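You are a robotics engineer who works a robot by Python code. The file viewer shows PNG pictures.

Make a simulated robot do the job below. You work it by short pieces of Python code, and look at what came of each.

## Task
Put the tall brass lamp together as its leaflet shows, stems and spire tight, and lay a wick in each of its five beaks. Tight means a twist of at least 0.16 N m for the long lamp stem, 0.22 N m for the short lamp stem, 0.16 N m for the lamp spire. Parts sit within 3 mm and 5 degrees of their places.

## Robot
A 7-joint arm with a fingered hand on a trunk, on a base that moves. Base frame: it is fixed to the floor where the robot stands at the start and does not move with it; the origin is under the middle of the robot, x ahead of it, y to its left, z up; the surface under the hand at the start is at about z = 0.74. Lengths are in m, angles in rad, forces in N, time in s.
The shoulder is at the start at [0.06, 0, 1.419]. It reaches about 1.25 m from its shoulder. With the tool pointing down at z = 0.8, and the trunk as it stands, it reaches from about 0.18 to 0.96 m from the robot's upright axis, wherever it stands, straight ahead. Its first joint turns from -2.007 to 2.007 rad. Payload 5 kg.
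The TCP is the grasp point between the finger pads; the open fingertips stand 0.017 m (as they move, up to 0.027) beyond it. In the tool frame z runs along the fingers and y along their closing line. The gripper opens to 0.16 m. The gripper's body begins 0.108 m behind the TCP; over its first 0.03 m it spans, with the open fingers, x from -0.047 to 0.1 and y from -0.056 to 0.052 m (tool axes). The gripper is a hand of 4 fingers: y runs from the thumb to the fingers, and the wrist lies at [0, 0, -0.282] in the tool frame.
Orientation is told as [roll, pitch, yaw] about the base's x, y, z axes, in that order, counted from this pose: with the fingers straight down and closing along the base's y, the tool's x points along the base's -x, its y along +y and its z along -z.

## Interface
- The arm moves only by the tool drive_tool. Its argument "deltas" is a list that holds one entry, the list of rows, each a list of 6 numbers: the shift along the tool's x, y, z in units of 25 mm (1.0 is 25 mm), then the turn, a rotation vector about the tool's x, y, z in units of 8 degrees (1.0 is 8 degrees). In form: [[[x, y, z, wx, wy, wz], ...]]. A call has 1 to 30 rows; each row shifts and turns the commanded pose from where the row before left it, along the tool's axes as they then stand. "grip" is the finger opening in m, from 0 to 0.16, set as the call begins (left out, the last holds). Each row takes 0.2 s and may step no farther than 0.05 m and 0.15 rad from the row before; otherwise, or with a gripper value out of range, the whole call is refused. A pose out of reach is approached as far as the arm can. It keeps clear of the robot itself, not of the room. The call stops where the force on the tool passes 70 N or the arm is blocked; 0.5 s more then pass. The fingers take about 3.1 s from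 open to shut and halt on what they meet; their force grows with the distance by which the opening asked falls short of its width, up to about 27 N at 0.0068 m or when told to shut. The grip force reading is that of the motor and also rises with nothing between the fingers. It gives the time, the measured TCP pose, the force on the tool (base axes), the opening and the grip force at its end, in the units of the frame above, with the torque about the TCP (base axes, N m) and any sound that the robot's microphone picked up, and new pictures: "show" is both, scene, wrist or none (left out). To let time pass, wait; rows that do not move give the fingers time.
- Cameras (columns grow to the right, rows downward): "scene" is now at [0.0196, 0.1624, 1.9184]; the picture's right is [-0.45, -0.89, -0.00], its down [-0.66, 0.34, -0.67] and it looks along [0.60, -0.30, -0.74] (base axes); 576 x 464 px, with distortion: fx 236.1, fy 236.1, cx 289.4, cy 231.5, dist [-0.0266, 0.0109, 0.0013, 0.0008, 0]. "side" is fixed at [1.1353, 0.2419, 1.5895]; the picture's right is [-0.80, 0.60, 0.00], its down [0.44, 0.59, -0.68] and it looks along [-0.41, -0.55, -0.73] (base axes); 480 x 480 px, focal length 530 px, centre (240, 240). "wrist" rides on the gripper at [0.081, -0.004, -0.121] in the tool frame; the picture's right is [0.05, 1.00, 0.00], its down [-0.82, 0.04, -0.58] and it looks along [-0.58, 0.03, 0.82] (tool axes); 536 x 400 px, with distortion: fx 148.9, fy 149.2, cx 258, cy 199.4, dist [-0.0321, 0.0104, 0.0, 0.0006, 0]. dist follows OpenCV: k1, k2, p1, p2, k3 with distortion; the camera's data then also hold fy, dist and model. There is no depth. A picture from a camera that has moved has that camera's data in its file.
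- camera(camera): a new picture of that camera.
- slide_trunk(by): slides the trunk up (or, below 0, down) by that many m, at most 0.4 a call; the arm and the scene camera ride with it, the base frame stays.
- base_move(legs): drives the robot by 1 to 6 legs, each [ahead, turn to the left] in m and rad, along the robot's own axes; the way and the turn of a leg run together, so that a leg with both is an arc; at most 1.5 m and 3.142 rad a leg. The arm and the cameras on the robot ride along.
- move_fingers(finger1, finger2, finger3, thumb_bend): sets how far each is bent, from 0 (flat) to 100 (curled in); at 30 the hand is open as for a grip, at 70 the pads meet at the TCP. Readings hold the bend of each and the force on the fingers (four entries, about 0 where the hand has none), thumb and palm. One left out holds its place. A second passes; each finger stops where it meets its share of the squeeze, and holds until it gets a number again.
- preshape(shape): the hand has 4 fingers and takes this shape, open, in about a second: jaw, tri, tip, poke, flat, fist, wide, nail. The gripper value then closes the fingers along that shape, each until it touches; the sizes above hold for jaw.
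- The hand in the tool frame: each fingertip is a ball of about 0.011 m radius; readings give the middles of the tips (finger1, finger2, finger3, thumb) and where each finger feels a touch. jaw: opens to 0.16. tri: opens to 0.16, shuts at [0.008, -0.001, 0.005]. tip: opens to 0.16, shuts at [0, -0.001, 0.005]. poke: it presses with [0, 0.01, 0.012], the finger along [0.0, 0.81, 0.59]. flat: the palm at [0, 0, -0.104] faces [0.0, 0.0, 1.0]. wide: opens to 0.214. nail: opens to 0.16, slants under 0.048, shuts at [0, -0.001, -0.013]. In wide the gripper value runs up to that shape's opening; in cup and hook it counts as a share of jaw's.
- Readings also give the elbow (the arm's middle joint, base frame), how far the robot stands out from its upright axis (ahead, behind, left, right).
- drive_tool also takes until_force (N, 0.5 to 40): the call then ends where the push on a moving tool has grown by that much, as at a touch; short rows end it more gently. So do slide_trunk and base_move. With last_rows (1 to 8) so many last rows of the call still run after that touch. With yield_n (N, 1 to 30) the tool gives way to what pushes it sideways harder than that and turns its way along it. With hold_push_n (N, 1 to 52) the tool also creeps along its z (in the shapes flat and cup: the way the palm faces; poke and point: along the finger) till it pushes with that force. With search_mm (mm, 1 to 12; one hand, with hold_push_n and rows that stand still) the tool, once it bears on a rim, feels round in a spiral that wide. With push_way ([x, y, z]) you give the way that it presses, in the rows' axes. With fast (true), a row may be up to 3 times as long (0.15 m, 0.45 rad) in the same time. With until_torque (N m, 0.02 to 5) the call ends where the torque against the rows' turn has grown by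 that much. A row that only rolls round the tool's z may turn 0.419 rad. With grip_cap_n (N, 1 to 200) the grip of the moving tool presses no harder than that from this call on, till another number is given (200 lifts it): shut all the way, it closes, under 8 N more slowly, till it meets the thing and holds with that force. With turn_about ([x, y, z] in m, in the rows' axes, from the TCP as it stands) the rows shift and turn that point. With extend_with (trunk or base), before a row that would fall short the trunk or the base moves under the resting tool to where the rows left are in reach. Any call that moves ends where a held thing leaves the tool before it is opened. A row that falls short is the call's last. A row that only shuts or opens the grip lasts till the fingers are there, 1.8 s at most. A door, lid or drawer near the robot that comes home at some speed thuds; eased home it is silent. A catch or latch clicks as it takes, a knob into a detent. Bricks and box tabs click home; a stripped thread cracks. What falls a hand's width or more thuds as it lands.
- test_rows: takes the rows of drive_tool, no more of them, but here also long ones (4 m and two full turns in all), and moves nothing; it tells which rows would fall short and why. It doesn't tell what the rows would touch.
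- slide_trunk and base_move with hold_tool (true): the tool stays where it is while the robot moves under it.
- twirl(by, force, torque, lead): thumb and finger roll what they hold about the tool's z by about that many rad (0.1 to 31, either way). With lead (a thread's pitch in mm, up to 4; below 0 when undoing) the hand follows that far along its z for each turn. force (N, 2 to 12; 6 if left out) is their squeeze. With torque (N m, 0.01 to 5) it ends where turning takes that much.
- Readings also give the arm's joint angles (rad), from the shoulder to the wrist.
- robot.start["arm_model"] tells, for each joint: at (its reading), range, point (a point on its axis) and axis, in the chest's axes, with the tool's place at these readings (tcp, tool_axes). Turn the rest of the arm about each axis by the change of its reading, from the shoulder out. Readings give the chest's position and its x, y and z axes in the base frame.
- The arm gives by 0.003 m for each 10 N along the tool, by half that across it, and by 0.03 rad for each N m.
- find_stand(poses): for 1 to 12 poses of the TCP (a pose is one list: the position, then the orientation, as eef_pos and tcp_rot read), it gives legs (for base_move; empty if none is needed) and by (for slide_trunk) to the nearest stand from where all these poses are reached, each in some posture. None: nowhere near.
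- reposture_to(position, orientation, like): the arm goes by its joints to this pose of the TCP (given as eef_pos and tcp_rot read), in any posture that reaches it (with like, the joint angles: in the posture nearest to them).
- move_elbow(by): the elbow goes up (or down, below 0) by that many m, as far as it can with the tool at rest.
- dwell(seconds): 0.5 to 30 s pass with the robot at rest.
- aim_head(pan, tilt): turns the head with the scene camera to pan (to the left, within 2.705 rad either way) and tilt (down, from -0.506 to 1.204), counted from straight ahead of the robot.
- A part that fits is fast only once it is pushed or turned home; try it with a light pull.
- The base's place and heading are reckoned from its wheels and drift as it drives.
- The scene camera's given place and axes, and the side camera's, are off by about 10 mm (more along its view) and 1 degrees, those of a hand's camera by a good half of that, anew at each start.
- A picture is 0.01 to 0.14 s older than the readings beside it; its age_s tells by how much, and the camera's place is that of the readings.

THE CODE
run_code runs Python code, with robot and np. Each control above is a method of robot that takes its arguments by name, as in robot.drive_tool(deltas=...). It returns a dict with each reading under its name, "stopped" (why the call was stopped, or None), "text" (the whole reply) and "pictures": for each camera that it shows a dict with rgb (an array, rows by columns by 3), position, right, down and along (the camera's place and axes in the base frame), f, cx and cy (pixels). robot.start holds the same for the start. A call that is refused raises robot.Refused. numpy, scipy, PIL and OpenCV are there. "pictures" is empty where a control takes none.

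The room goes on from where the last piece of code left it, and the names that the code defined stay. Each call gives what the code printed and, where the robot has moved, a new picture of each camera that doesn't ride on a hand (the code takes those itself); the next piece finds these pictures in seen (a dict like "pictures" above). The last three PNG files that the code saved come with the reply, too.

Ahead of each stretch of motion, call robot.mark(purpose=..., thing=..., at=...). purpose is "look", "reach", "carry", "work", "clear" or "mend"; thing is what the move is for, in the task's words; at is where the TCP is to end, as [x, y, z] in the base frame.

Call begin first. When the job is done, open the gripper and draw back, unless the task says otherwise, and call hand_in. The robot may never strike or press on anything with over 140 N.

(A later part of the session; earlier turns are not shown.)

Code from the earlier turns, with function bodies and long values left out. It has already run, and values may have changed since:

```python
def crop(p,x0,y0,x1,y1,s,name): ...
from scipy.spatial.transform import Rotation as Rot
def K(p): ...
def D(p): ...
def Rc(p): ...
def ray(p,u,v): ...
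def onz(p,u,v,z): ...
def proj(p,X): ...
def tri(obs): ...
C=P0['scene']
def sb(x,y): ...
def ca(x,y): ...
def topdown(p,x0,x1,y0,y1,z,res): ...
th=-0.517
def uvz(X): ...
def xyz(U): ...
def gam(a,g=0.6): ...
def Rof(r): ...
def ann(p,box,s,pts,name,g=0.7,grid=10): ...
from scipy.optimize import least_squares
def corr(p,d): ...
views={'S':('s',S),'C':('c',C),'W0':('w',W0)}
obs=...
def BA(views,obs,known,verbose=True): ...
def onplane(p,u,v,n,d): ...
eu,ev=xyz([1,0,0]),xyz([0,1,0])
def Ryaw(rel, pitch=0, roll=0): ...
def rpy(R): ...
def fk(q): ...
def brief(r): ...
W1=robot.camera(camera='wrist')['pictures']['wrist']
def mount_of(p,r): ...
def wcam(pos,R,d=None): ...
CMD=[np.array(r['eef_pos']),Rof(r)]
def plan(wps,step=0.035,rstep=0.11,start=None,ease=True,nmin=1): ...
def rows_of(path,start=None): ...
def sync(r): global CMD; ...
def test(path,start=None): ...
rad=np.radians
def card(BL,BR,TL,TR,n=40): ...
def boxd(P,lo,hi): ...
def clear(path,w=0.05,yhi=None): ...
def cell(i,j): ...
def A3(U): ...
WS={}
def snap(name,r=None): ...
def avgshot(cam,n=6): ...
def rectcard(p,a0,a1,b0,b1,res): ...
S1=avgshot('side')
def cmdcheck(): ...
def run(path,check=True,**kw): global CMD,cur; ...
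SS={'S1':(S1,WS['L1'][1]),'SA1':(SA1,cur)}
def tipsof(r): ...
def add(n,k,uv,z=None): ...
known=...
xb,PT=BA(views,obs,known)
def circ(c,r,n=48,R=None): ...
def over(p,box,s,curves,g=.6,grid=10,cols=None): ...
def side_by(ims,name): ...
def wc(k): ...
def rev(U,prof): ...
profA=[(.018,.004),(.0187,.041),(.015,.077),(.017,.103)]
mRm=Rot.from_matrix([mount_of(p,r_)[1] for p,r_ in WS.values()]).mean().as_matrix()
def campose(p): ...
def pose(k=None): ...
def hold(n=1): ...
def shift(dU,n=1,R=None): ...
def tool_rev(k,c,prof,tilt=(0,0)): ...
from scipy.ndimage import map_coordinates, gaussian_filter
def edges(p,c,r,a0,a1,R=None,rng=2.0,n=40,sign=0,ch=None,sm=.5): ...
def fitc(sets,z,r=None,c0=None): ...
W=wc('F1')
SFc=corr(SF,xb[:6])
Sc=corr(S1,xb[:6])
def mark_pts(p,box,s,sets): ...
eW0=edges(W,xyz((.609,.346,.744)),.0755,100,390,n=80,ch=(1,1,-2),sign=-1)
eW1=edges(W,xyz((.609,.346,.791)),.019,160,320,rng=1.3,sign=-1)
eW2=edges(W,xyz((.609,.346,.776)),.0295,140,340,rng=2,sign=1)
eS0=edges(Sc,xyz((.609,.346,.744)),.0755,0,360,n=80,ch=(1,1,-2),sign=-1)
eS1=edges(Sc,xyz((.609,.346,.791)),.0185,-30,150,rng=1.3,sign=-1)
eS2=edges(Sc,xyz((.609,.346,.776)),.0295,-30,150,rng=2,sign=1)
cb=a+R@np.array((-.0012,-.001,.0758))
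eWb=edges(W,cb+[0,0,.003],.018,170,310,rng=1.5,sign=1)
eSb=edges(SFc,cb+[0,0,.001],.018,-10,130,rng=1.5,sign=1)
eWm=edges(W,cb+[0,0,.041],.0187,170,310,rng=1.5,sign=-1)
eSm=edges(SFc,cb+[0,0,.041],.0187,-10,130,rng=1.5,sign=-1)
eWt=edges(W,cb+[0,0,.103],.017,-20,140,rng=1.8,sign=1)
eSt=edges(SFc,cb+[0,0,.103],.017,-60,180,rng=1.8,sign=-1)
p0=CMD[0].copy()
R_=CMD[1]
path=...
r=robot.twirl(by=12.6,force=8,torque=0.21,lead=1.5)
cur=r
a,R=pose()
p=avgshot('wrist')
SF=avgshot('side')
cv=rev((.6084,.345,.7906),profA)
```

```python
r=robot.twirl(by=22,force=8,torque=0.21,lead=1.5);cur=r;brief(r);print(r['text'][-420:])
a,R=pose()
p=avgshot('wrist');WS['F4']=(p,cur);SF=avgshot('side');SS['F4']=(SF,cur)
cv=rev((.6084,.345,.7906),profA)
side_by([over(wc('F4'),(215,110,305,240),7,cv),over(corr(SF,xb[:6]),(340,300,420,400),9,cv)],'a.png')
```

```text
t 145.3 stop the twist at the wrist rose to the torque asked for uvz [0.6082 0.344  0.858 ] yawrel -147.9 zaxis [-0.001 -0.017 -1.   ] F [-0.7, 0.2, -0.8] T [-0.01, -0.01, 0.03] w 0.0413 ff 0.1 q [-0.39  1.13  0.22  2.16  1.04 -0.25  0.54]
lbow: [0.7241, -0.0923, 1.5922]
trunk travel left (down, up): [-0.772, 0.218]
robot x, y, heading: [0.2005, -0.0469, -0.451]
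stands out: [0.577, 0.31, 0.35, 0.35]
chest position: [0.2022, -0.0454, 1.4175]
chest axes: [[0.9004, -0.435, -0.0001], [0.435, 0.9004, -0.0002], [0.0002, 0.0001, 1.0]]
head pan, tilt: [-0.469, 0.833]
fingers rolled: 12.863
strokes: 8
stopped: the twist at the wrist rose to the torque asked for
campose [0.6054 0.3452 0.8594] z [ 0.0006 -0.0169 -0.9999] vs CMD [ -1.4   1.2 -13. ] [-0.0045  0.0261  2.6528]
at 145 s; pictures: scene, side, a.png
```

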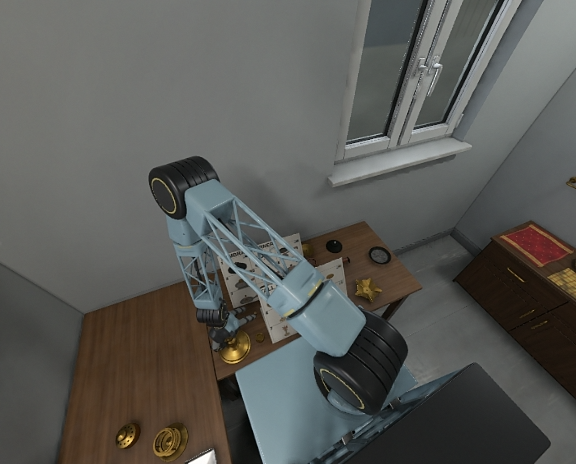

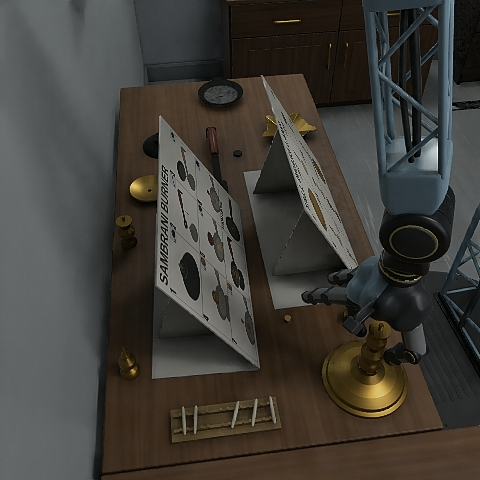

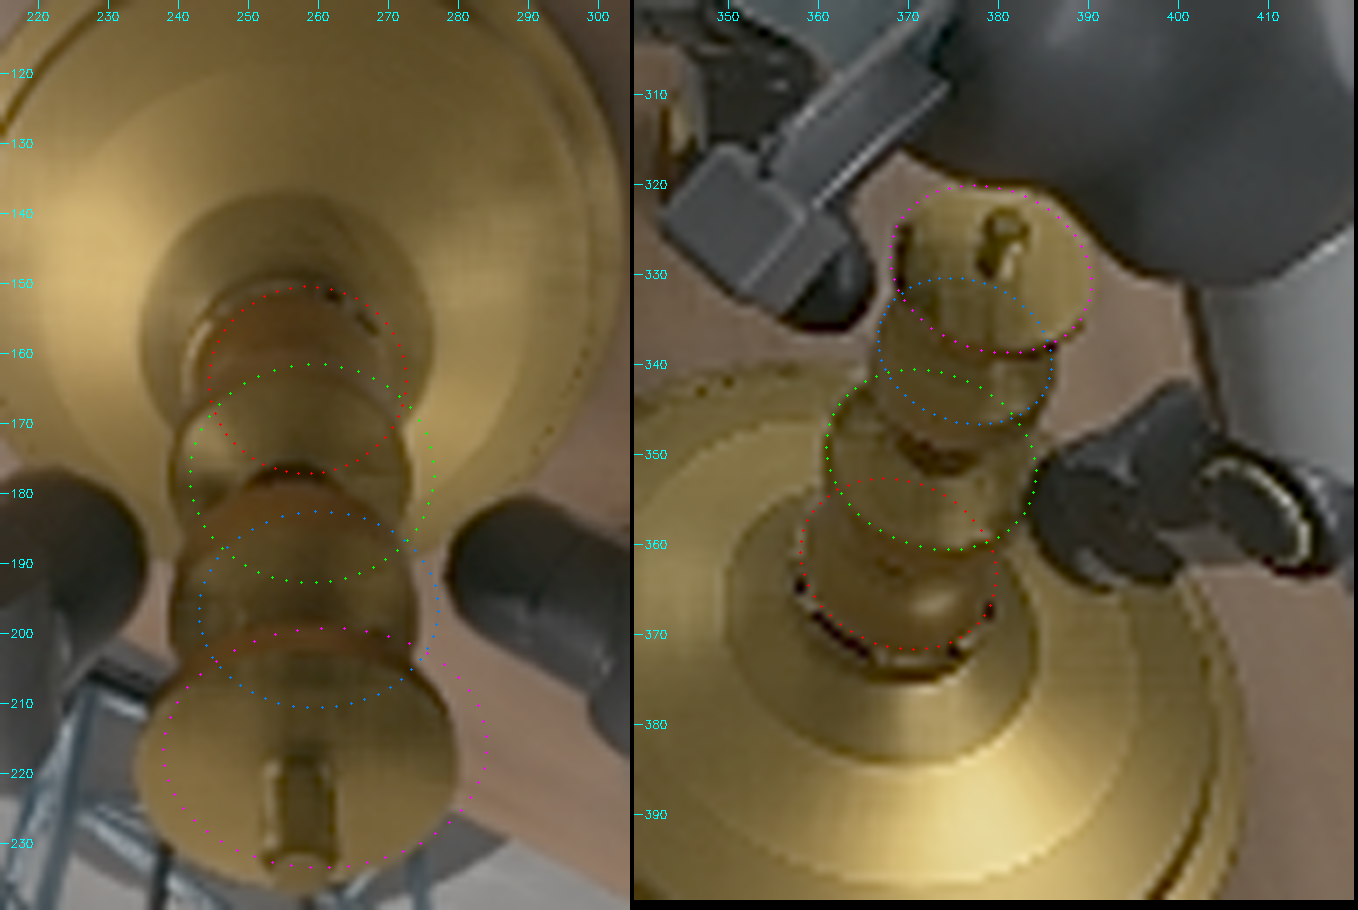

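```python
def sc(k): return corr(SS[k][0],xb[:6])
CIRC=[]  # (view, circle name, points)
axF=(.6084,.345)
for k in ['F1','F2','F3','F4']:
    views[k]=('w',WS[k][0]);views['s'+k]=('s',SS[k][0])
    e=edges(sc(k),xyz((*axF,.746)),.0745,0,200,n=60,ch=(1,1,-2),sign=-1);e2=edges(sc(k),xyz((*axF,.7723)),.0297,-30,150,rng=1.5,sign=1)
    print(k,fitc([(sc(k),e)],.746,None,(*axF,.746,.075)),fitc([(sc(k),e2)],.7723,.0297,(*axF,.746,.075)))
ims=[]
for k,cam_a in [('F1',240),('F2',240),('F3',57),('F4',32)]:
    W=wc(k);off=(0,0) if k in('F1','F2') else (-.0026,.0003)
    ax=(axF[0]+off[0],axF[1]+off[1])
    e0=edges(W,xyz((*ax,.746)),.0745,cam_a-115,cam_a+115,n=60,ch=(1,1,-2),sign=-1,rng=2.5)
    e2=edges(W,xyz((*ax,.7723)),.0297,cam_a-90,cam_a+90,rng=2,sign=1)
    print(k,fitc([(W,e0)],.746,None,(*axF,.746,.075)),fitc([(W,e2)],.7723,None,(*axF,.746,.03)))
    CIRC+=[(k,'f_rim',e0),(k,'f_mid',e2)]
    ims.append(mark_pts(W,(200,90,315,245),4,[e0,e2]))
side_by(ims,'a.png')
crop(WS['F4'][0],0,0,536,400,2,'c.png')
```

```text
F1 (array([0.609 , 0.3447, 0.746 , 0.074 ]), 0.39, 60) (array([0.6084, 0.345 , 0.7723, 0.0297]), 0.22, 40)
F2 (array([0.609, 0.345, 0.746, 0.074]), 0.32, 60) (array([0.6085, 0.3454, 0.7723, 0.0297]), 0.24, 40)
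F3 (array([0.609 , 0.3451, 0.746 , 0.0741]), 0.34, 60) (array([0.6085, 0.3454, 0.7723, 0.0297]), 0.25, 40)
F4 (array([0.609 , 0.3451, 0.746 , 0.074 ]), 0.66, 58) (array([0.6085, 0.3454, 0.7723, 0.0297]), 0.25, 40)
F1 (array([0.6086, 0.3451, 0.746 , 0.0743]), 0.21, 60) (array([0.6074, 0.345 , 0.7723, 0.0294]), 0.87, 37)
F2 (array([0.6096, 0.3446, 0.746 , 0.0744]), 0.19, 60) (array([0.6085, 0.3444, 0.7723, 0.0294]), 0.43, 37)
F3 (array([0.6053, 0.3463, 0.746 , 0.0742]), 0.39, 56) (array([0.6058, 0.347 , 0.7723, 0.0297]), 0.22, 40)
F4 (array([0.6048, 0.3474, 0.746 , 0.0742]), 0.38, 60) (array([0.6054, 0.3476, 0.7723, 0.0295]), 0.21, 40)
at 145 s; pictures: a.png, c.png
```

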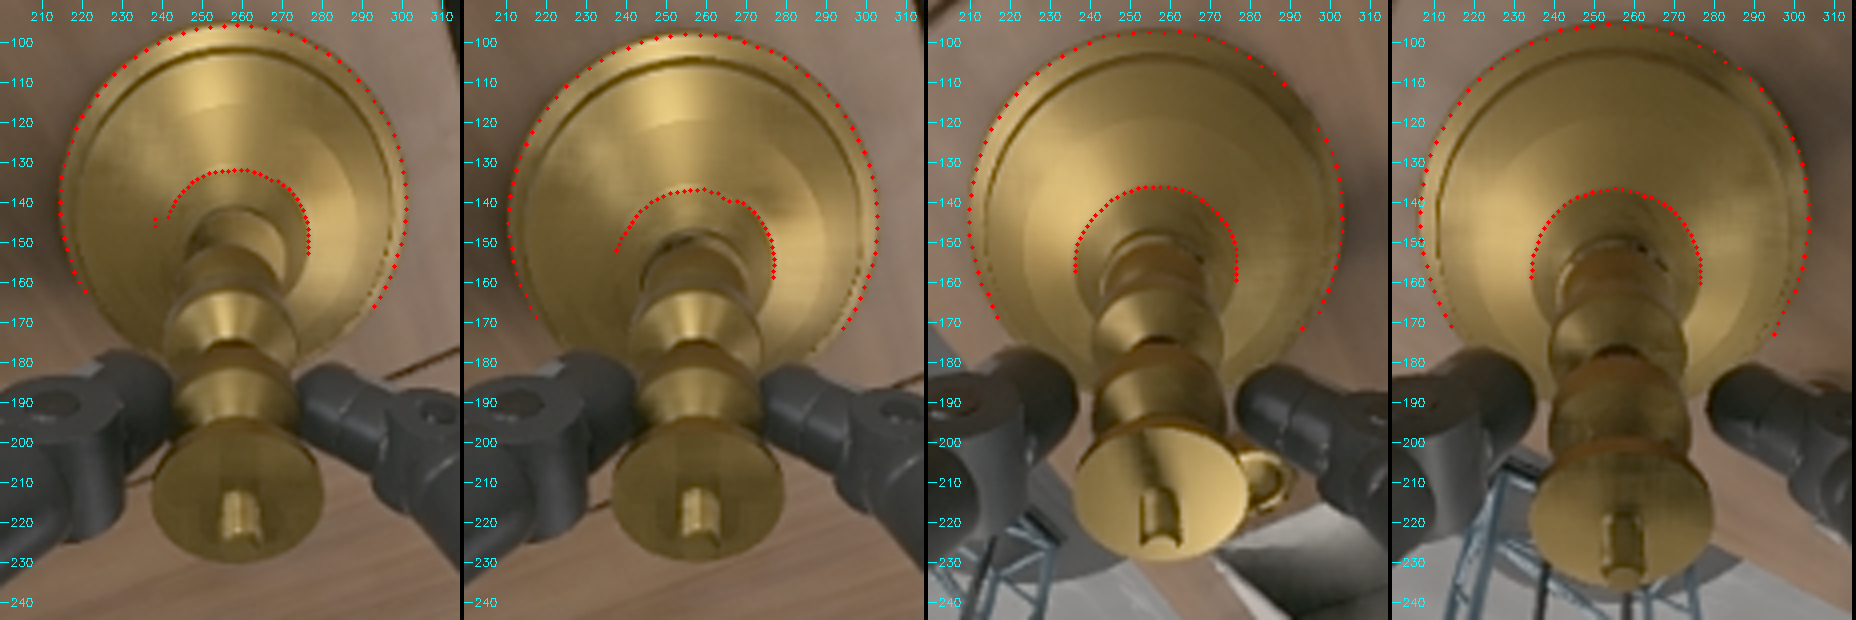

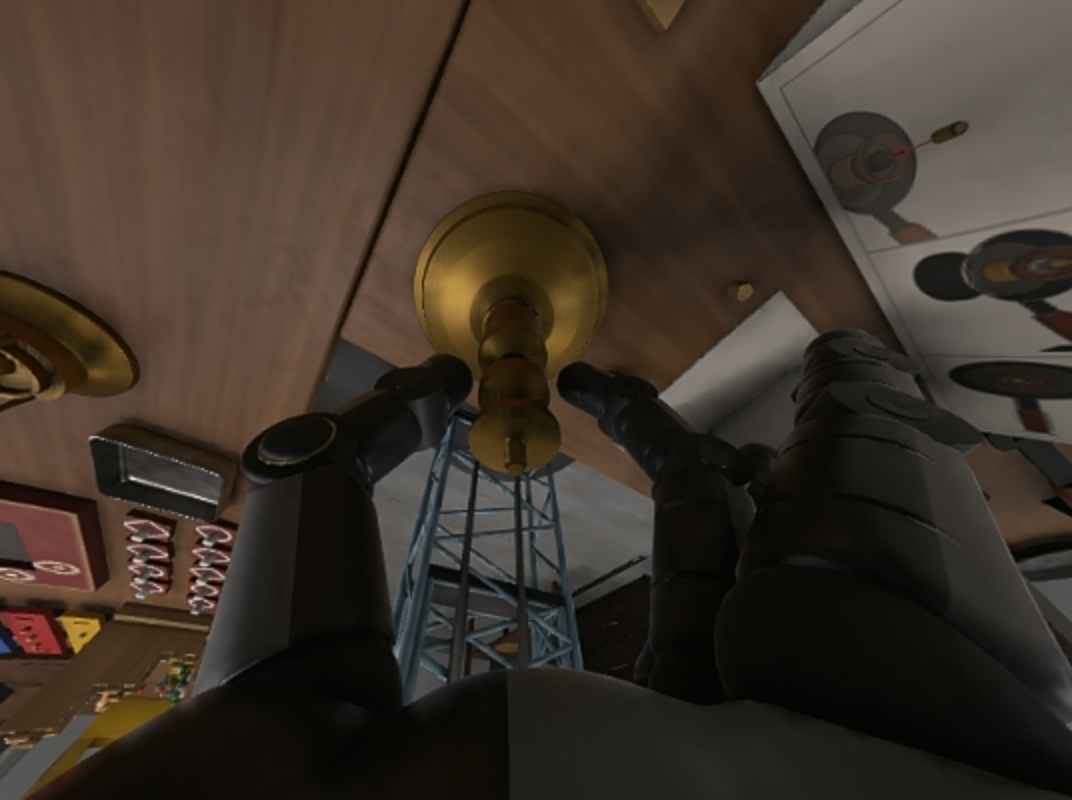

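```python
for k,(p,r_) in WS.items():
    a,b=mount_of(p,r_);print(k,a,Rot.from_matrix(mRm.T@b).as_rotvec().round(4))
for k in ['F2','F3','F4']:
    CIRC+=[('s'+k,'f_rim',edges(sc(k),xyz((*axF,.746)),.0745,0,200,n=40,ch=(1,1,-2),sign=-1)),('s'+k,'f_mid',edges(sc(k),xyz((*axF,.7723)),.0297,-30,150,rng=1.5,sign=1))]
for k in ['A2','A3']: views[k]=('w',WS[k][0])
add('lampBackL','F1',(125,86));add('sambBL','F1',(165,171));add('tblFL','F1',(329.7,170.7));add('pellet','F1',(147.8,98.8))
add('lampBackL','F4',(390.5,145));add('sambBL','F4',(377.3,40.5));add('tblFL','F4',(170,167.8));add('pellet','F4',(372,145.2));add('tray1','F4',(329.8,14.5))
add('stemAtop','A2',(257.2,211.2));add('tblBL','A2',(296.3,193)) if False else None
CI={'f_rim':['foot',.746,.0743],'f_mid':['foot',.7723,.0297]};AX={'foot':axF}
def BA2(verbose=True):
    names=list(obs);kinds=['s','c','w'];wv=[k for k,(t,p) in views.items() if t=='w']
    X0=[]
    for n in names:
        o,z=obs[n]
        X0.append(PT[n] if n in PT else tri([(corr(views[k][1],xb[6*kinds.index(views[k][0]):][:6]),*v) for k,v in o.items()])[0])
    an=list(AX);cn=list(CI)
    n1=19+3*len(names);n2=n1+6*len(wv);n3=n2+2*len(an)
    x0=np.r_[xb[:19],np.ravel(X0),np.zeros(6*len(wv)),np.ravel([AX[a] for a in an]),np.ravel([CI[c][1:] for c in cn])]
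    sig=np.r_[[.008,.008,.014,.012,.012,.012]*2,[.004,.004,.007,.007,.007,.007]]
    def loc(p,pts): return np.array([Rc(p).T@ray(p,*q) for q in pts])
    OL={k:[(i,loc(views[k][1],[o[0][k]])[0],n) for i,(n,o) in enumerate(obs.items()) if k in o[0]] for k in views}
    OL={k:(np.array([a[0] for a in v],int),np.array([a[1][:2]/a[1][2] for a in v]).reshape(-1,2)) for k,v in OL.items()}
    CL=[(k,c,loc(views[k][1],pts)) for k,c,pts in CIRC]
    KL=[(k,X,loc(views[k][1],[v])[0],s) for k,X,v,s in known]
    zi=np.array([i for i,n in enumerate(names) if obs[n][1] is not None]);zz=np.array([obs[names[i]][1] for i in zi])
    def f(x,show=False):
        cams={}
        for k,(t,p) in views.items():
            d=x[6*kinds.index(t):][:6].copy()
            if t=='w': d+=x[n1+6*wv.index(k):][:6]
            q=corr(p,d);cams[k]=(q['position'],Rc(q),p['f'])
        X=x[19:n1].reshape(-1,3)
        sv=np.array([[.0007]*3+[.002]*3 if k!='W0' else [.002]*3+[.004]*3 for k in wv]).ravel()
        r=[x[:18]/sig,[(x[18]-.74)/.01],x[n1:n2]/sv,(X[zi,2]-x[18]-zz)/.001]
        for k,(ii,m) in OL.items():
            if len(ii)==0: continue
            o,R,fl=cams[k];Y=(X[ii]-o)@R;e=(Y[:,:2]/Y[:,2:]-m)*fl;r.append(e.ravel()/.5)
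            if show: print(k,{names[i]:np.round(a,1).tolist() for i,a in zip(ii,e) if np.abs(a).max()>.9})
        for k,Xk,m,s in KL:
            o,R,fl=cams[k];Y=(Xk-o)@R;r.append((Y[:2]/Y[2]-m[:2]/m[2])*fl/(s*1.5))
        for k,c,m in CL:
            o,R,fl=cams[k];d=m@R.T;ax=x[n2+2*an.index(CI[c][0]):][:2];z,rr=x[n3+2*cn.index(c):][:2]
            e=np.linalg.norm(o+d*((z-o[2])/d[:,2])[:,None]-xyz((*ax,z)),axis=1)-rr;r.append(e/.0012)
            if show: print(k,c,round(e.mean()*1000,2),round(e.std()*1000,2),end=' | ')
        return np.concatenate(r)
    s=least_squares(f,x0,loss='soft_l1',f_scale=1.5,x_scale=.002,max_nfev=25);x=s.x
    if verbose: f(x,True);print('\n',x[:18].reshape(3,6),x[18])
    for i,a in enumerate(an): AX[a]=tuple(x[n2+2*i:][:2])
    for i,c in enumerate(cn): CI[c][1:]=list(x[n3+2*i:][:2])
    global DV;DV={k:x[n1+6*i:][:6] for i,k in enumerate(wv)}
    print(AX,CI)
    return x[:19],{n:x[19+3*i:22+3*i] for i,n in enumerate(names)}
xb,PT=BA2()
for n in PT: print(n,uvz(PT[n]),end='; ')
```

```text
W1 [ 0.0802 -0.0028 -0.1226] [-0.0002  0.0024 -0.0026]
L1 [ 0.0819 -0.0034 -0.1218] [ 0.0022  0.0019 -0.0014]
L2 [ 0.081  -0.0038 -0.1211] [-0.0012 -0.0029 -0.0008]
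L3 [ 0.081  -0.003  -0.1213] [ 0.0002 -0.0013  0.0013]
A1 [ 0.0804 -0.0042 -0.1202] [ 0.0007 -0.0011  0.0003]
A2 [ 0.0827 -0.0036 -0.1196] [-0.0018  0.001   0.0032]
A3 [ 0.0819 -0.0033 -0.1216] [-0.0025  0.0006  0.0009]
F1 [ 0.0799 -0.0021 -0.1219] [-0.001   0.0014  0.0006]
F2 [ 0.0807 -0.0048 -0.1214] [-0.0016  0.0022  0.0017]
F3 [ 0.0809 -0.0059 -0.1214] [-0.0024  0.0002  0.0002]
F4 [ 0.0793 -0.0059 -0.1227] [ 0.0015 -0.0008  0.0023]
S {'beak1': [2.0, -0.0], 'tray1': [-4.2, -28.3]}
C {'tblFL': [-0.6, -1.2], 'tray1': [8.2, 0.4]}
W0 {}
A1 {}
L3 {'tblFL': [0.5, -1.4]}
L2 {}
L1 {}
F1 {}
F4 {'tray1': [-1.8, -0.2]}
A2 {}
F1 f_rim 0.07 0.27 | F1 f_mid 0.1 0.82 | F2 f_rim 0.08 0.23 | F2 f_mid -0.06 0.48 | F3 f_rim -0.05 0.41 | F3 f_mid 0.11 0.26 | F4 f_rim -0.08 0.38 | F4 f_mid -0.08 0.27 | sF2 f_rim -0.0 0.4 | sF2 f_mid -0.01 0.29 | sF3 f_rim 0.03 0.39 | sF3 f_mid -0.0 0.29 | sF4 f_rim -0.09 0.44 | sF4 f_mid -0.0 0.28 | 
 [[-0.0042 -0.0029 -0.0056 -0.0034 -0.0074  0.0121]
 [-0.0031  0.0051 -0.0017 -0.0148 -0.004   0.0044]
 [-0.0005  0.0003  0.0068 -0.0034  0.007   0.0029]] 0.7408178835585658
{'foot': (np.float64(0.6068976440350455), np.float64(0.34574158361024737))} {'f_rim': ['foot', np.float64(0.7452830545047276), np.float64(0.0743482201606667)], 'f_mid': ['foot', np.float64(0.771539251831491), np.float64(0.029878883594250342)]}
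lampBackR [ 0.7434 -0.2411  0.7426]; sambTR [ 0.9198 -0.1202  1.0062]; lampTR [ 0.7018 -0.241   1.0057]; dishhole [ 0.9758 -0.2027  0.7457]; blk [ 0.7479 -0.3144  0.7466]; ash [ 0.7628 -0.586   0.7464]; tblBR [ 1.0549 -0.6864  0.7403]; stemBtop [ 1.0222 -0.0407  0.809 ]; beak0 [ 0.5305 -0.37    0.7597]; beak1 [ 0.5641 -0.4508  0.7607]; beak2 [ 0.6534 -0.4468  0.7621]; beak3 [ 0.6764 -0.3588  0.7594]; sambTL [0.9378 0.2979 1.0045]; sambBL [0.7872 0.3051 0.7439]; lampBL [0.5459 0.177  0.7444]; lampTL [0.6967 0.1798 1.0032]; pellet [0.7185 0.2088 0.7507]; foottop [0.6074 0.3467 0.7913]; stemAtop [1.0099 0.3851 0.8428]; tblFL [0.5036 0.4491 0.7404]; tblBL [1.0586 0.4486 0.7403]; tray1 [0.7669 0.3659 0.7451]; lampBR [ 0.5514 -0.2428  0.7437]; sambBackR [ 0.9622 -0.1225  0.7428]; sambBackL [0.9791 0.2967 0.7427]; lampBackL [0.7384 0.1807 0.7436]; stemAbot [1.0101 0.3869 0.7428]; stemBbot [ 1.0231 -0.0399  0.743 ]; spirebot [1.0178 0.2758 0.7428]; footbot [0.6081 0.3485 0.7448]; trayBR [0.9493 0.3603 0.7441]; trayBL [0.9485 0.4166 0.7464]; spiretip [1.0171 0.2751 0.8259]; w1r [0.9265 0.3632 0.7584]; w1l [0.9264 0.4117 0.7559]; w2r [0.9051 0.3635 0.7569]; w2l [0.9103 0.4124 0.7565]; w3l [0.8498 0.4113 0.7568];
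at 145 s; pictures: none, as the robot has not moved
```

```python
del obs['tray1'][0]['F4']
xb,PT=BA2()
mpm=np.array([.081,-.004,-.1212])
axF=AX['foot']
for k,ca_ in [('F3',57),('F4',32)]:
    W=wc(k);z0=.8936+(.003 if k=='F3' else 0)
    e=edges(W,xyz((*axF,z0)),.017,ca_+90,ca_+270,rng=2);e1=edges(W,xyz((*axF,z0)),.017,ca_-60,ca_+60,rng=1.5,sign=-1)
    es=edges(sc(k),xyz((*axF,z0)),.017,0,360,rng=1.5,sign=-1)
    print(k,fitc([(W,np.r_[e,e1]),(sc(k),es)],None,None,(*axF,z0,.017)),fitc([(W,np.r_[e,e1])],None,.017,(*axF,z0,.017)))
cv=rev((*axF,.7906),profA+[(.004,.103),(.004,.117)])
side_by([over(wc('F4'),(215,130,305,245),8,cv),over(sc('F4'),(340,300,420,400),9,cv)],'a.png')
print(uvz(PT['dishhole']))
cv=[circ(xyz((.9758,-.2027,.7457)),.0042),circ(xyz((.9758,-.2027,.755)),.045)]
side_by([over(wc('W1'),(215,210,260,245),14,cv),over(sc('F4'),(122,168,167,208),14,cv)],'b.png')
```

```text
S {'beak1': [2.0, -0.0]}
C {'tblFL': [-0.5, -1.1]}
W0 {}
A1 {}
L3 {'tblFL': [0.6, -1.4]}
L2 {}
L1 {}
F1 {}
F4 {}
A2 {}
F1 f_rim 0.06 0.27 | F1 f_mid 0.09 0.83 | F2 f_rim 0.08 0.23 | F2 f_mid -0.07 0.48 | F3 f_rim -0.04 0.41 | F3 f_mid 0.11 0.25 | F4 f_rim -0.06 0.38 | F4 f_mid -0.09 0.24 | sF2 f_rim -0.01 0.39 | sF2 f_mid -0.0 0.3 | sF3 f_rim 0.02 0.39 | sF3 f_mid 0.0 0.31 | sF4 f_rim -0.1 0.44 | sF4 f_mid 0.0 0.29 | 
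 [[-0.0049 -0.0021 -0.0055 -0.0029 -0.0068  0.0117]
 [-0.003   0.0048 -0.0026 -0.0148 -0.0042  0.0054]
 [-0.0003  0.0004  0.0068 -0.0027  0.0063  0.004 ]] 0.7405285103683109
{'foot': (np.float64(0.6068961250881111), np.float64(0.34568532281509123))} {'f_rim': ['foot', np.float64(0.7450026559603689), np.float64(0.07441987486112965)], 'f_mid': ['foot', np.float64(0.7711829719406403), np.float64(0.029894465373350353)]}
F3 (array([0.6072, 0.3459, 0.8973, 0.0171]), 0.6, 109) (array([0.6075, 0.3464, 0.8979, 0.017 ]), 0.3, 78)
F4 (array([0.607 , 0.3464, 0.8958, 0.0168]), 1.09, 70) (array([0.6069, 0.3463, 0.8954, 0.017 ]), 1.23, 38)
[ 0.9758 -0.2029  0.7454]
at 145 s; pictures: a.png, b.png
```

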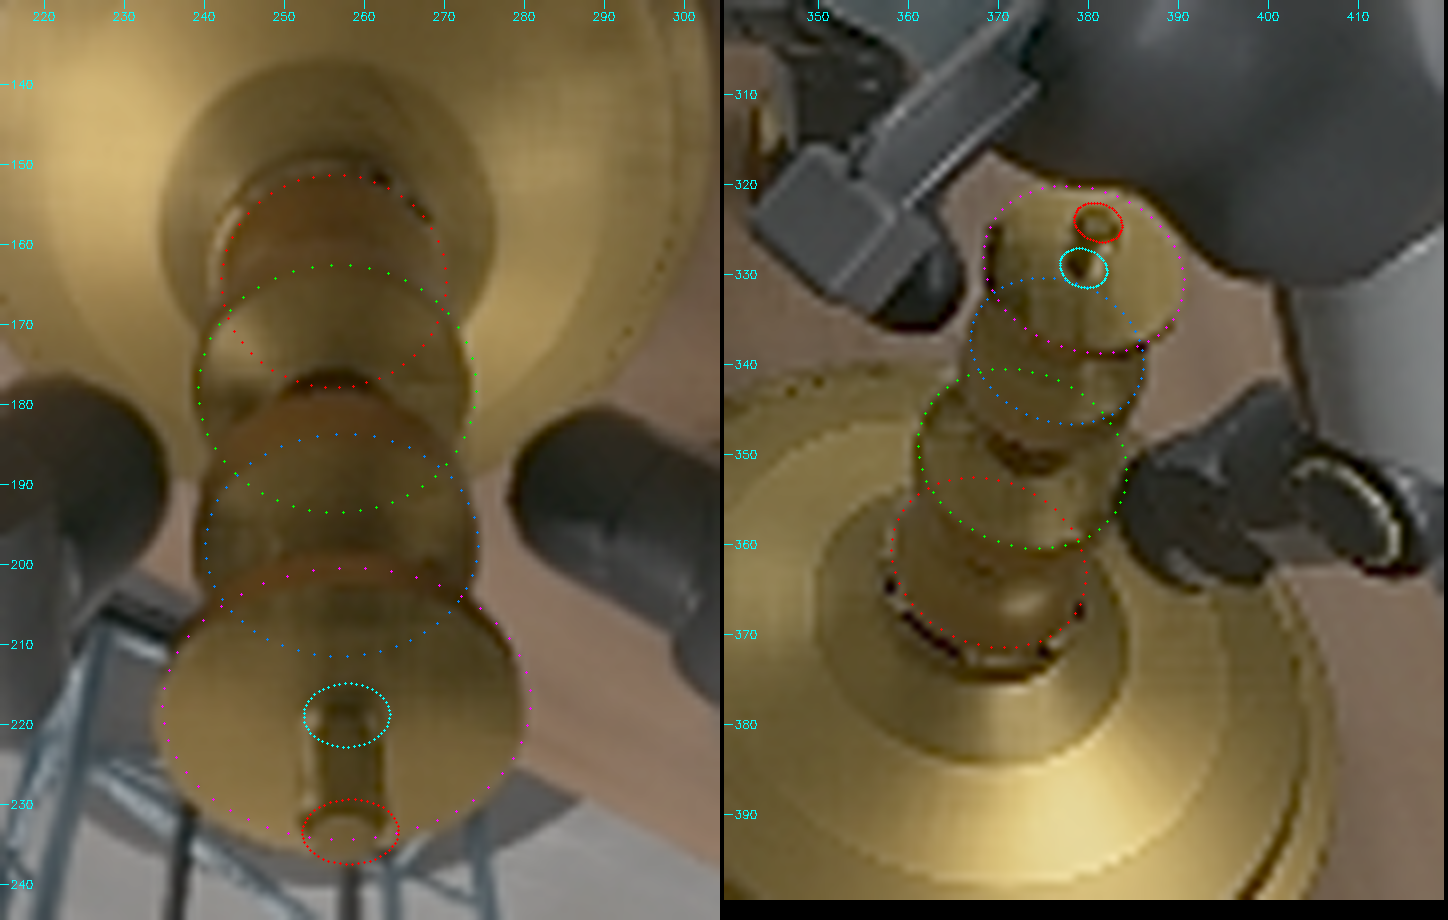

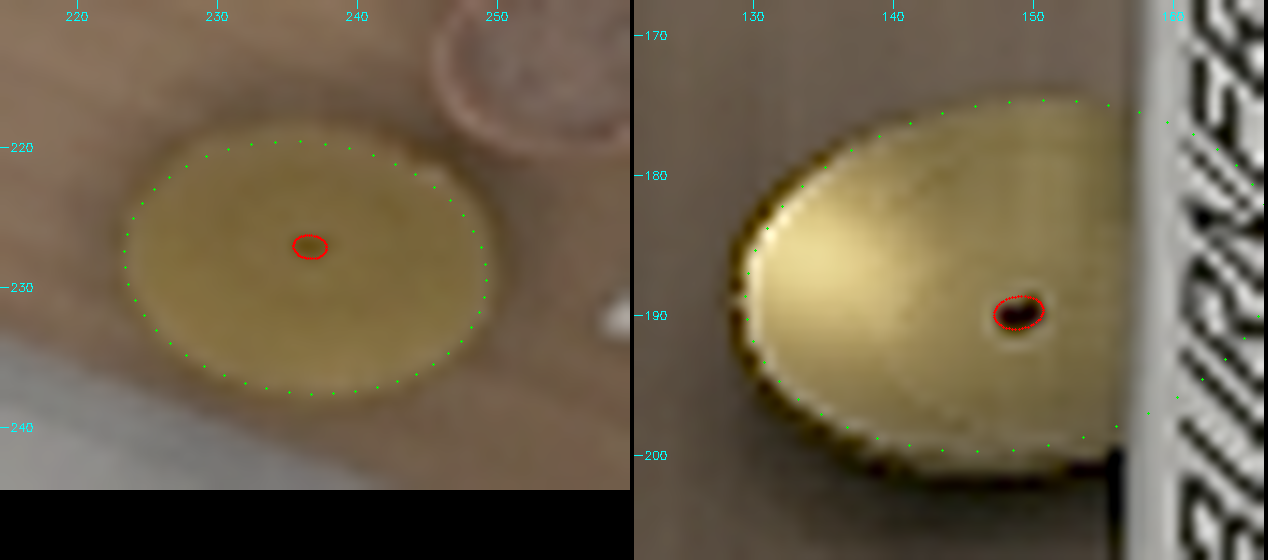

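```python
Cc=corr(C,xb[6:12]);C2=corr(seen['scene'],xb[6:12])
print('sill front',uvz(tri([(Cc,391,170),(C2,328,179.5)])[0]),'on wall',uvz(onplane(Cc,403,159,eu,1.077)))
W=wc('W1');print('cup',uvz(onz(W,254.7,213.5,.76)),uvz(onz(W,264,213.5,.76)),'lid',uvz(onz(W,192,197,.745)),uvz(onz(W,209,199,.745)))
sync(cur);a,R=pose();cmdcheck()
YD=rad(-8)
path=plan([((.606,.346,.93),CMD[1]),((.62,.335,1.04),Ryaw(rad(-125))),((.72,.17,1.07),Ryaw(rad(-70))),((.90,-.15,1.07),Ryaw(rad(-20))),((.972,-.22,.99),Ryaw(YD)),((.976,-.205,.83),Ryaw(YD))],step=.046,rstep=.14)
clear(path,.14);test(path)
```

```text
sill front [ 1.0475 -0.3424  1.1815] on wall [ 1.077  -0.3965  1.2308]
cup [ 0.8768 -0.1889  0.76  ] [ 0.8609 -0.164   0.76  ] lid [ 0.935  -0.3788  0.745 ] [ 0.914  -0.3318  0.745 ]
campose [0.6058 0.3448 0.8594] z [ 0.0006 -0.0169 -0.9999] vs CMD [-2.4  0.9  1.4] [ 0.0003 -0.0017 -0.0023]
st pose, as now bent (base frame): [[0.733, -0.125, 0.875], [0.699, -0.032, 0.853], [0.673, -0.127, 0.875], [0.696, 0.031, 0.854]]
[[0.734, -0.125, 0.874], [0.7, -0.032, 0.852], [0.675, -0.126, 0.875], [0.696, 0.032, 0.854]]
leaflet mm [66 68 72 76 77 75 73 72 70 61 51 49 50 50 50 50 50 54 52 50 50 50 49 32 14 22 24 25 31 28 26] wall min 43
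Traceback (most recent call last):
  File "code30", line 8, in <module>
    clear(path,.14);test(path)
                    ~~~~^^^^^^
  File "code11", line 46, in test
    def test(path,start=None): print(len(path),robot.test_rows(deltas=[rows_of(path,start)])['text'])
                                               ~~~~~~~~~~~~~~~^^^^^^^^^^^^^^^^^^^^^^^^^^^^^^
Refused: the rows must be a list of 1 to 30 entries
at 145 s; pictures: scene, side
```

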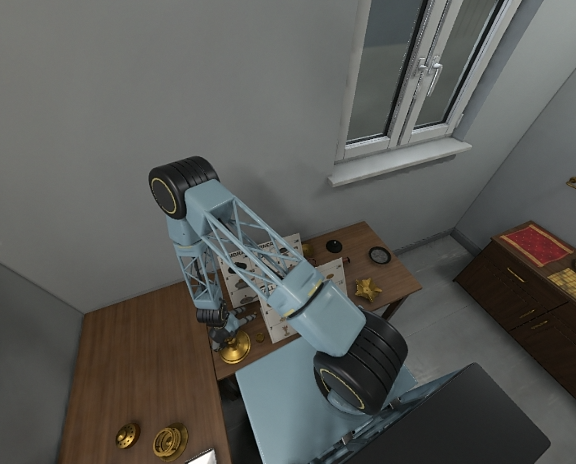

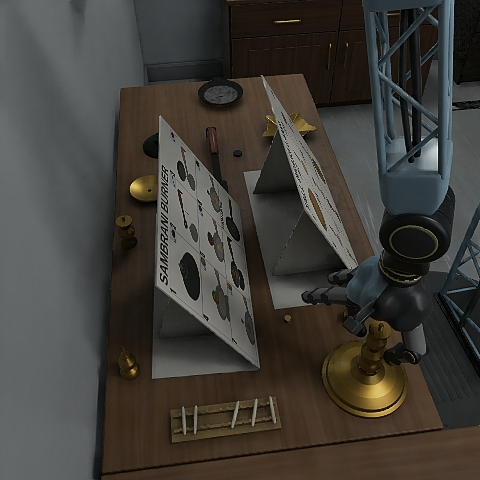

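```python
path=plan([((.606,.346,.93),Ryaw(rad(-138))),((.62,.335,1.035),Ryaw(rad(-118))),((.72,.17,1.07),Ryaw(rad(-75))),((.90,-.15,1.07),Ryaw(rad(-22))),((.972,-.22,.99),Ryaw(YD)),((.976,-.205,.84),Ryaw(YD))],step=.047,rstep=.14)
print(len(path));clear(path,.14)
robot.mark(purpose='clear',thing='long lamp stem',at=A3((.606,.346,.93)))
cur=brief(robot.preshape(shape='jaw'))
robot.mark(purpose='reach',thing='drip dish of the lamp',at=A3((.976,-.204,.76)))
r=run(path,grip=0.115)
p=avgshot('wrist');WS['D1']=(p,cur);pose('D1');SS['D1']=(avgshot('side'),cur)
crop(p,0,0,536,400,2,'c.png')
cv=[circ(xyz((.9758,-.2029,.7454)),.0042),circ(xyz((.9758,-.2029,.755)),.046)]
side_by([over(wc('D1'),(210,110,300,200),10,cv)],'a.png')
```

```text
28
leaflet mm [67 70 74 78 79 78 75 66 52 48 50 50 50 50 50 54 50 50 50 50 42 16 22 24 25 26 28 25] wall min 43
t 146.2 stop None uvz [0.6082 0.344  0.858 ] yawrel -147.9 zaxis [-0.001 -0.017 -1.   ] F [0.0, 0.3, 0.0] T [-0.03, -0.01, 0.01] w 0.1597 ff 0.1 q [-0.39  1.13  0.22  2.16  1.04 -0.25  0.54]
t 152.4 stop None uvz [ 0.976  -0.204   0.8428] yawrel -8.1 zaxis [-0.003  0.001 -1.   ] F [0.0, 0.4, 0.3] T [-0.04, 0.0, -0.01] w 0.1126 ff 0.0 q [ 0.51  1.33  0.14  1.28 -0.26  0.55 -1.62]
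  err mm [0.  1.  2.8] rot [ 0.001  0.003 -0.001]
  TEXT ["joints allow a turn about the tool's z of: [5.411, -1.745]"]
campose [ 0.9753 -0.2044  0.8401] z [-0.0001  0.0036 -1.    ] vs CMD [-0.7  0.6  0.1] [ 0.0036  0.0001 -0.0008]
at 152 s; pictures: scene, side, c.png, a.png
```

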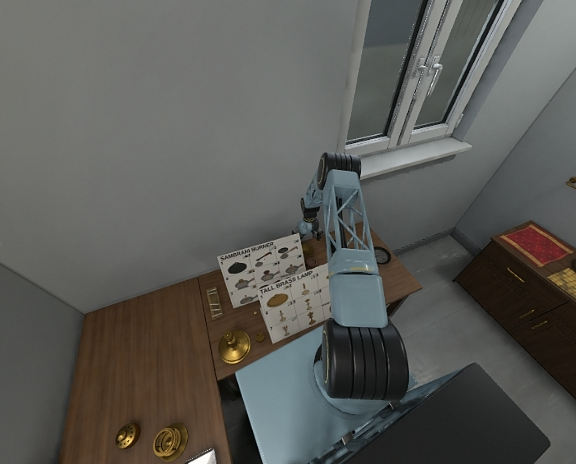

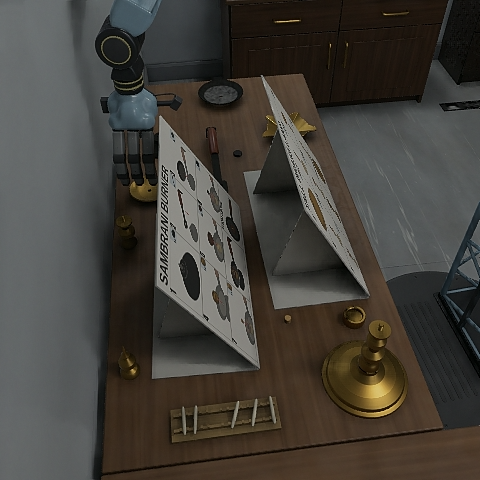

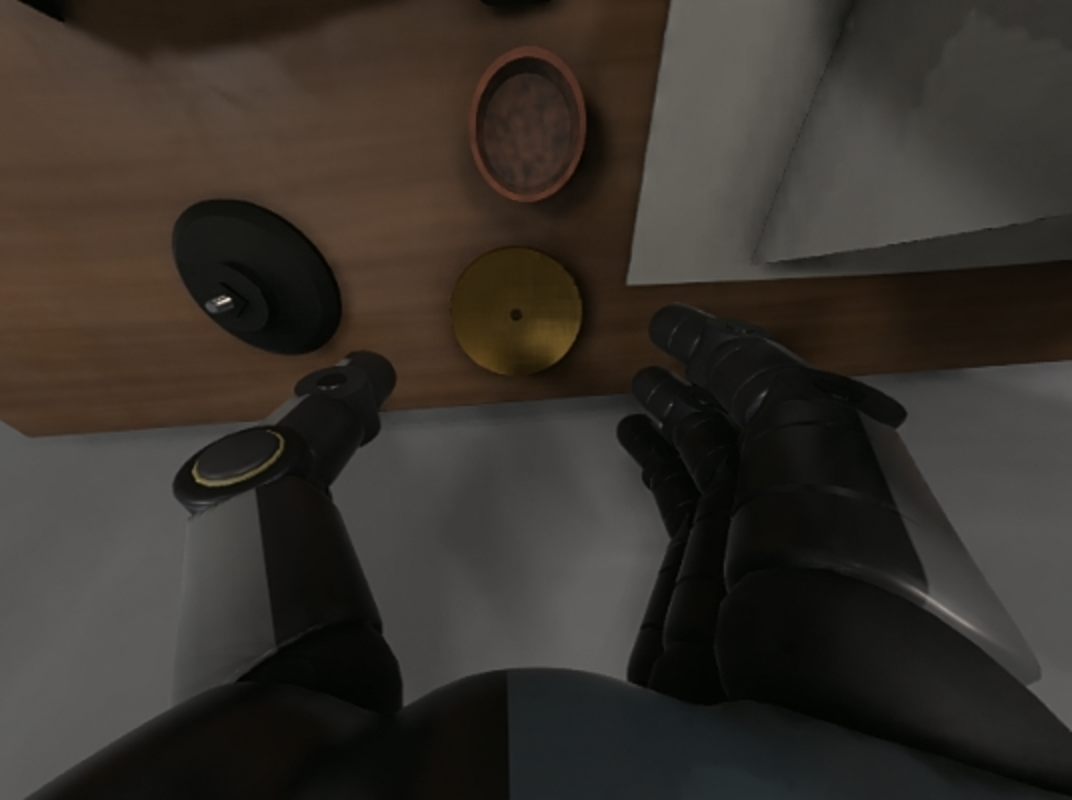

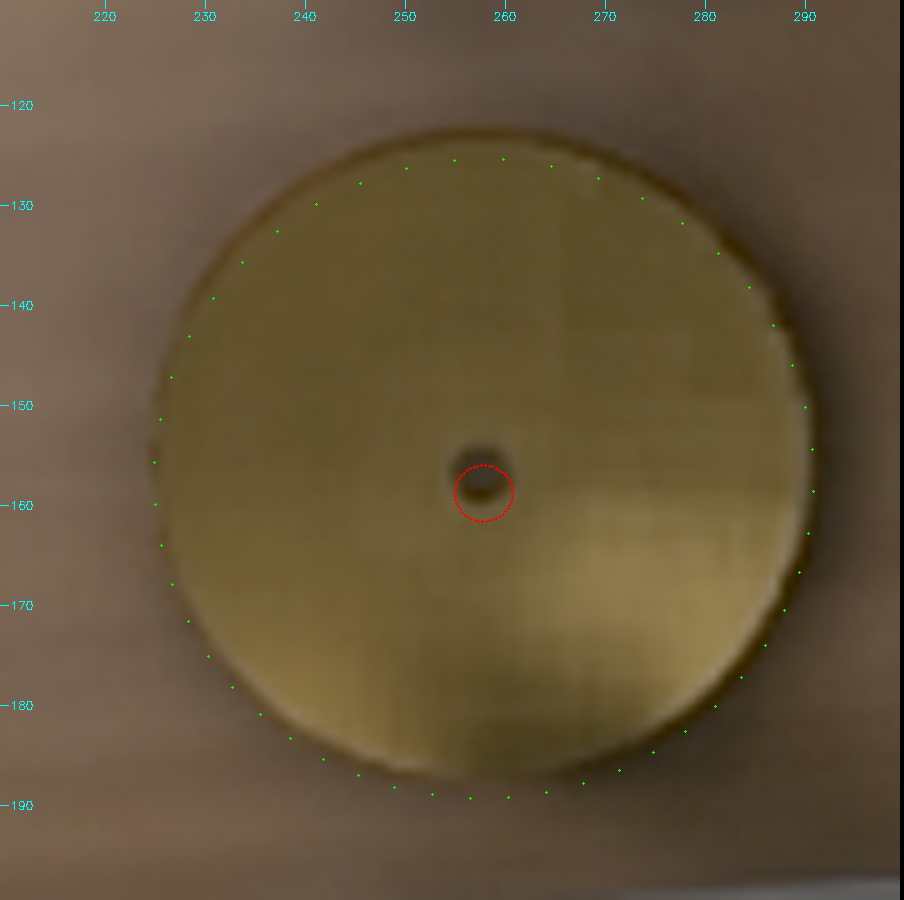

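```python
views['D1']=('w',WS['D1'][0]);views['W1']=('w',W1)
add('dishhole','D1',(257.6,156.8));add('sambBackR','D1',(313,142));add('tblBR','D1',(15.5,217.8));add('dishhole','W1',(236.7,227.1))
c=xyz((.973,-.203,.754))
eD=edges(wc('D1'),c,.0457,0,360,n=60,ch=(1,1,-2),sign=-1,rng=2)
eS=edges(sc('F4'),xyz((.9755,-.203,.754)),.0457,-100,110,n=40,ch=(1,1,-2),sign=-1,rng=2)
eW=edges(wc('W1'),xyz((.9745,-.203,.754)),.0457,0,360,n=30,ch=(1,1,-2),sign=-1,rng=1.5)
CIRC+=[('D1','d_rim',eD),('sF4','d_rim',eS),('W1','d_rim',eW)];CI['d_rim']=['dish',.754,.0457];AX['dish']=(.974,-.203)
xb,PT=BA2();print(uvz(PT['dishhole']),DV['D1'],uvz(PT['sambBackR']),uvz(PT['sambTR']),uvz(PT['stemBtop']),uvz(PT['tblBR']))
W=wc('D1');print(fitc([(W,eD)],None,None,(.974,-.203,.754,.0457)),fitc([(W,eD)],CI['d_rim'][1],None,(.974,-.203,.754,.0457)))
print('fin foot',uvz(onz(W,377.5,131,.7425)),'table edge',uvz(onz(W,250,202,.7405)))
ann(W,(170,170,330,240),6,None,'a.png',g=.8)
```

```text
S {'beak1': [2.1, -0.0]}
C {'tblFL': [-0.5, -1.0]}
W0 {}
A1 {}
L3 {'tblFL': [0.5, -1.5]}
L2 {}
L1 {}
F1 {}
F4 {'lampBackL': [-0.5, -1.0]}
A2 {}
D1 {}
W1 {}
F1 f_rim 0.06 0.26 | F1 f_mid 0.07 0.83 | F2 f_rim 0.09 0.22 | F2 f_mid -0.09 0.47 | F3 f_rim -0.04 0.41 | F3 f_mid 0.11 0.24 | F4 f_rim -0.08 0.38 | F4 f_mid -0.1 0.25 | sF2 f_rim 0.0 0.39 | sF2 f_mid 0.01 0.29 | sF3 f_rim 0.04 0.39 | sF3 f_mid 0.02 0.29 | sF4 f_rim -0.08 0.42 | sF4 f_mid 0.02 0.28 | D1 d_rim -0.23 0.52 | sF4 d_rim 0.21 0.91 | W1 d_rim 0.37 1.58 | 
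 [[-0.0077 -0.0045 -0.0051 -0.0053 -0.0041  0.0102]
 [-0.002   0.0035 -0.002  -0.0159 -0.0048  0.0072]
 [-0.0007  0.0014  0.0065  0.0002  0.0076  0.005 ]] 0.7404788734685357
{'foot': (np.float64(0.6067805665970893), np.float64(0.3456763952046334)), 'dish': (np.float64(0.9742017111739536), np.float64(-0.2034071274908009))} {'f_rim': ['foot', np.float64(0.7453791672671608), np.float64(0.07449067916940294)], 'f_mid': ['foot', np.float64(0.7715218075362522), np.float64(0.02988340505775067)], 'd_rim': ['dish', np.float64(0.7506926773188433), np.float64(0.0470874294900604)]}
[ 0.9744 -0.2032  0.7433] [-0.      0.0005 -0.0015 -0.0006 -0.0002 -0.001 ] [ 0.9597 -0.1236  0.7426] [ 0.9202 -0.1205  1.0052] [ 1.022  -0.0406  0.8074] [ 1.0522 -0.6847  0.7394]
(array([ 0.8993, -0.1986,  0.9567,  0.    ]), 0.0, 60) (array([ 0.9742, -0.2032,  0.7507,  0.0465]), 0.52, 60)
fin foot [ 0.9523 -0.0373  0.7425] table edge [ 1.0557 -0.2241  0.7405]
at 152 s; pictures: a.png
```

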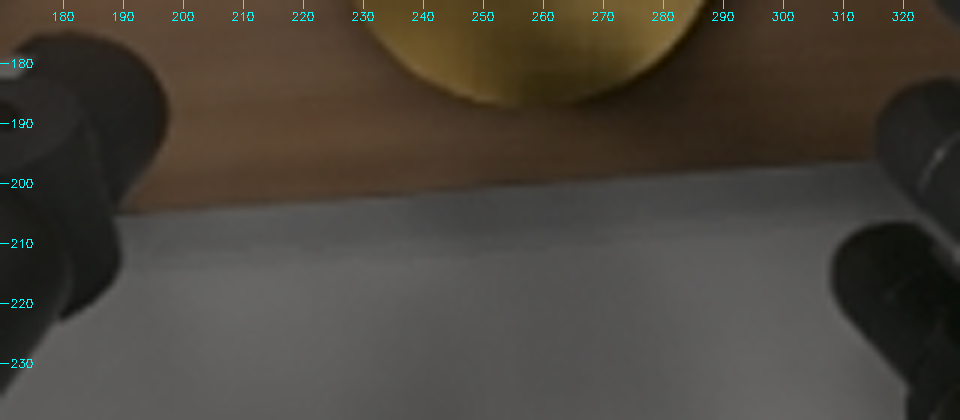

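```python
print('wall line',uvz(onz(W,250,210.5,.7405)))
a,R=campose(WS['D1'][0])
tgt=xyz((.9742,-.2033,.766))+R@np.array([0,.001,0])
off=CMD[0]-a;print(uvz(off))
robot.mark(purpose='reach',thing='drip dish of the lamp',at=A3((.974,-.2025,.758)))
r=run(plan([(uvz(tgt+off*[1,1,0]),Ryaw(YD))],step=.025),grip=0.106)
r=run(shift((0,0,-.012),6),until_force=2.5)
p=avgshot('wrist');WS['D2']=(p,cur);a,R=pose('D2');print(cur['fingertips'],cur['finger forces'])
cv=[circ(xyz((.9742,-.2033,.7433)),.0042),circ(xyz((.9742,-.2033,.7515)),.0465),tipsof(cur)]
side_by([over(wc('D2'),(160,120,360,260),5,cv)],'a.png')
```

```text
wall line [ 1.0753 -0.2265  0.7405]
[ 0.0007 -0.0006 -0.0001]
t 153.8 stop None uvz [ 0.9754 -0.2018  0.7671] yawrel -8.1 zaxis [-0.003  0.001 -1.   ] F [-0.1, 0.3, -0.2] T [-0.02, -0.01, -0.02] w 0.1021 ff 0.1 q [ 0.5   1.47  0.14  1.16 -0.27  0.53 -1.62]
  err mm [0.3 1.1 1.1] rot [ 0.001  0.003 -0.001]
  TEXT ["joints allow a turn about the tool's z of: [5.411, -1.745]"]
t 155.6 stop stopped in row 6: the force on the tool changed by as much as was asked; the commanded pose now lies on the row's line, as far along as the tool got uvz [ 0.9758 -0.2025  0.7594] yawrel -8.0 zaxis [ 0.     0.003 -1.   ] F [0.8, 0.1, 0.0] T [0.03, -0.03, 0.0] w 0.1021 ff 0.0 q [ 0.5   1.49  0.14  1.14 -0.27  0.53 -1.62]
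  err mm [0.8 0.4 5.4] rot [ 0.003 -0.    -0.   ]
  TEXT ['touch: [-, -, [-0.0303, 0.0669, 0.0184], -]', "joints allow a turn about the tool's z of: [5.411, -1.745]", "stopped in row 6: the force on the tool changed by as much as was asked; the commanded pose now lies on the row's line, as far along as the tool got"]
campose [ 0.976  -0.2034  0.7586] z [ 0.0015  0.0042 -1.    ] vs CMD [ 0.1 -0.9 -0.8] [ 0.0013 -0.0011  0.0014]
[[0.0301, 0.0629, 0.0058], [-0.0007, 0.0629, 0.0058], [-0.0298, 0.0633, 0.0058], [0.0004, -0.0658, 0.0048]] [0.1, 0.0, 0.5, 0.1, 0.0, 0.0]
at 156 s; pictures: scene, side, a.png
```

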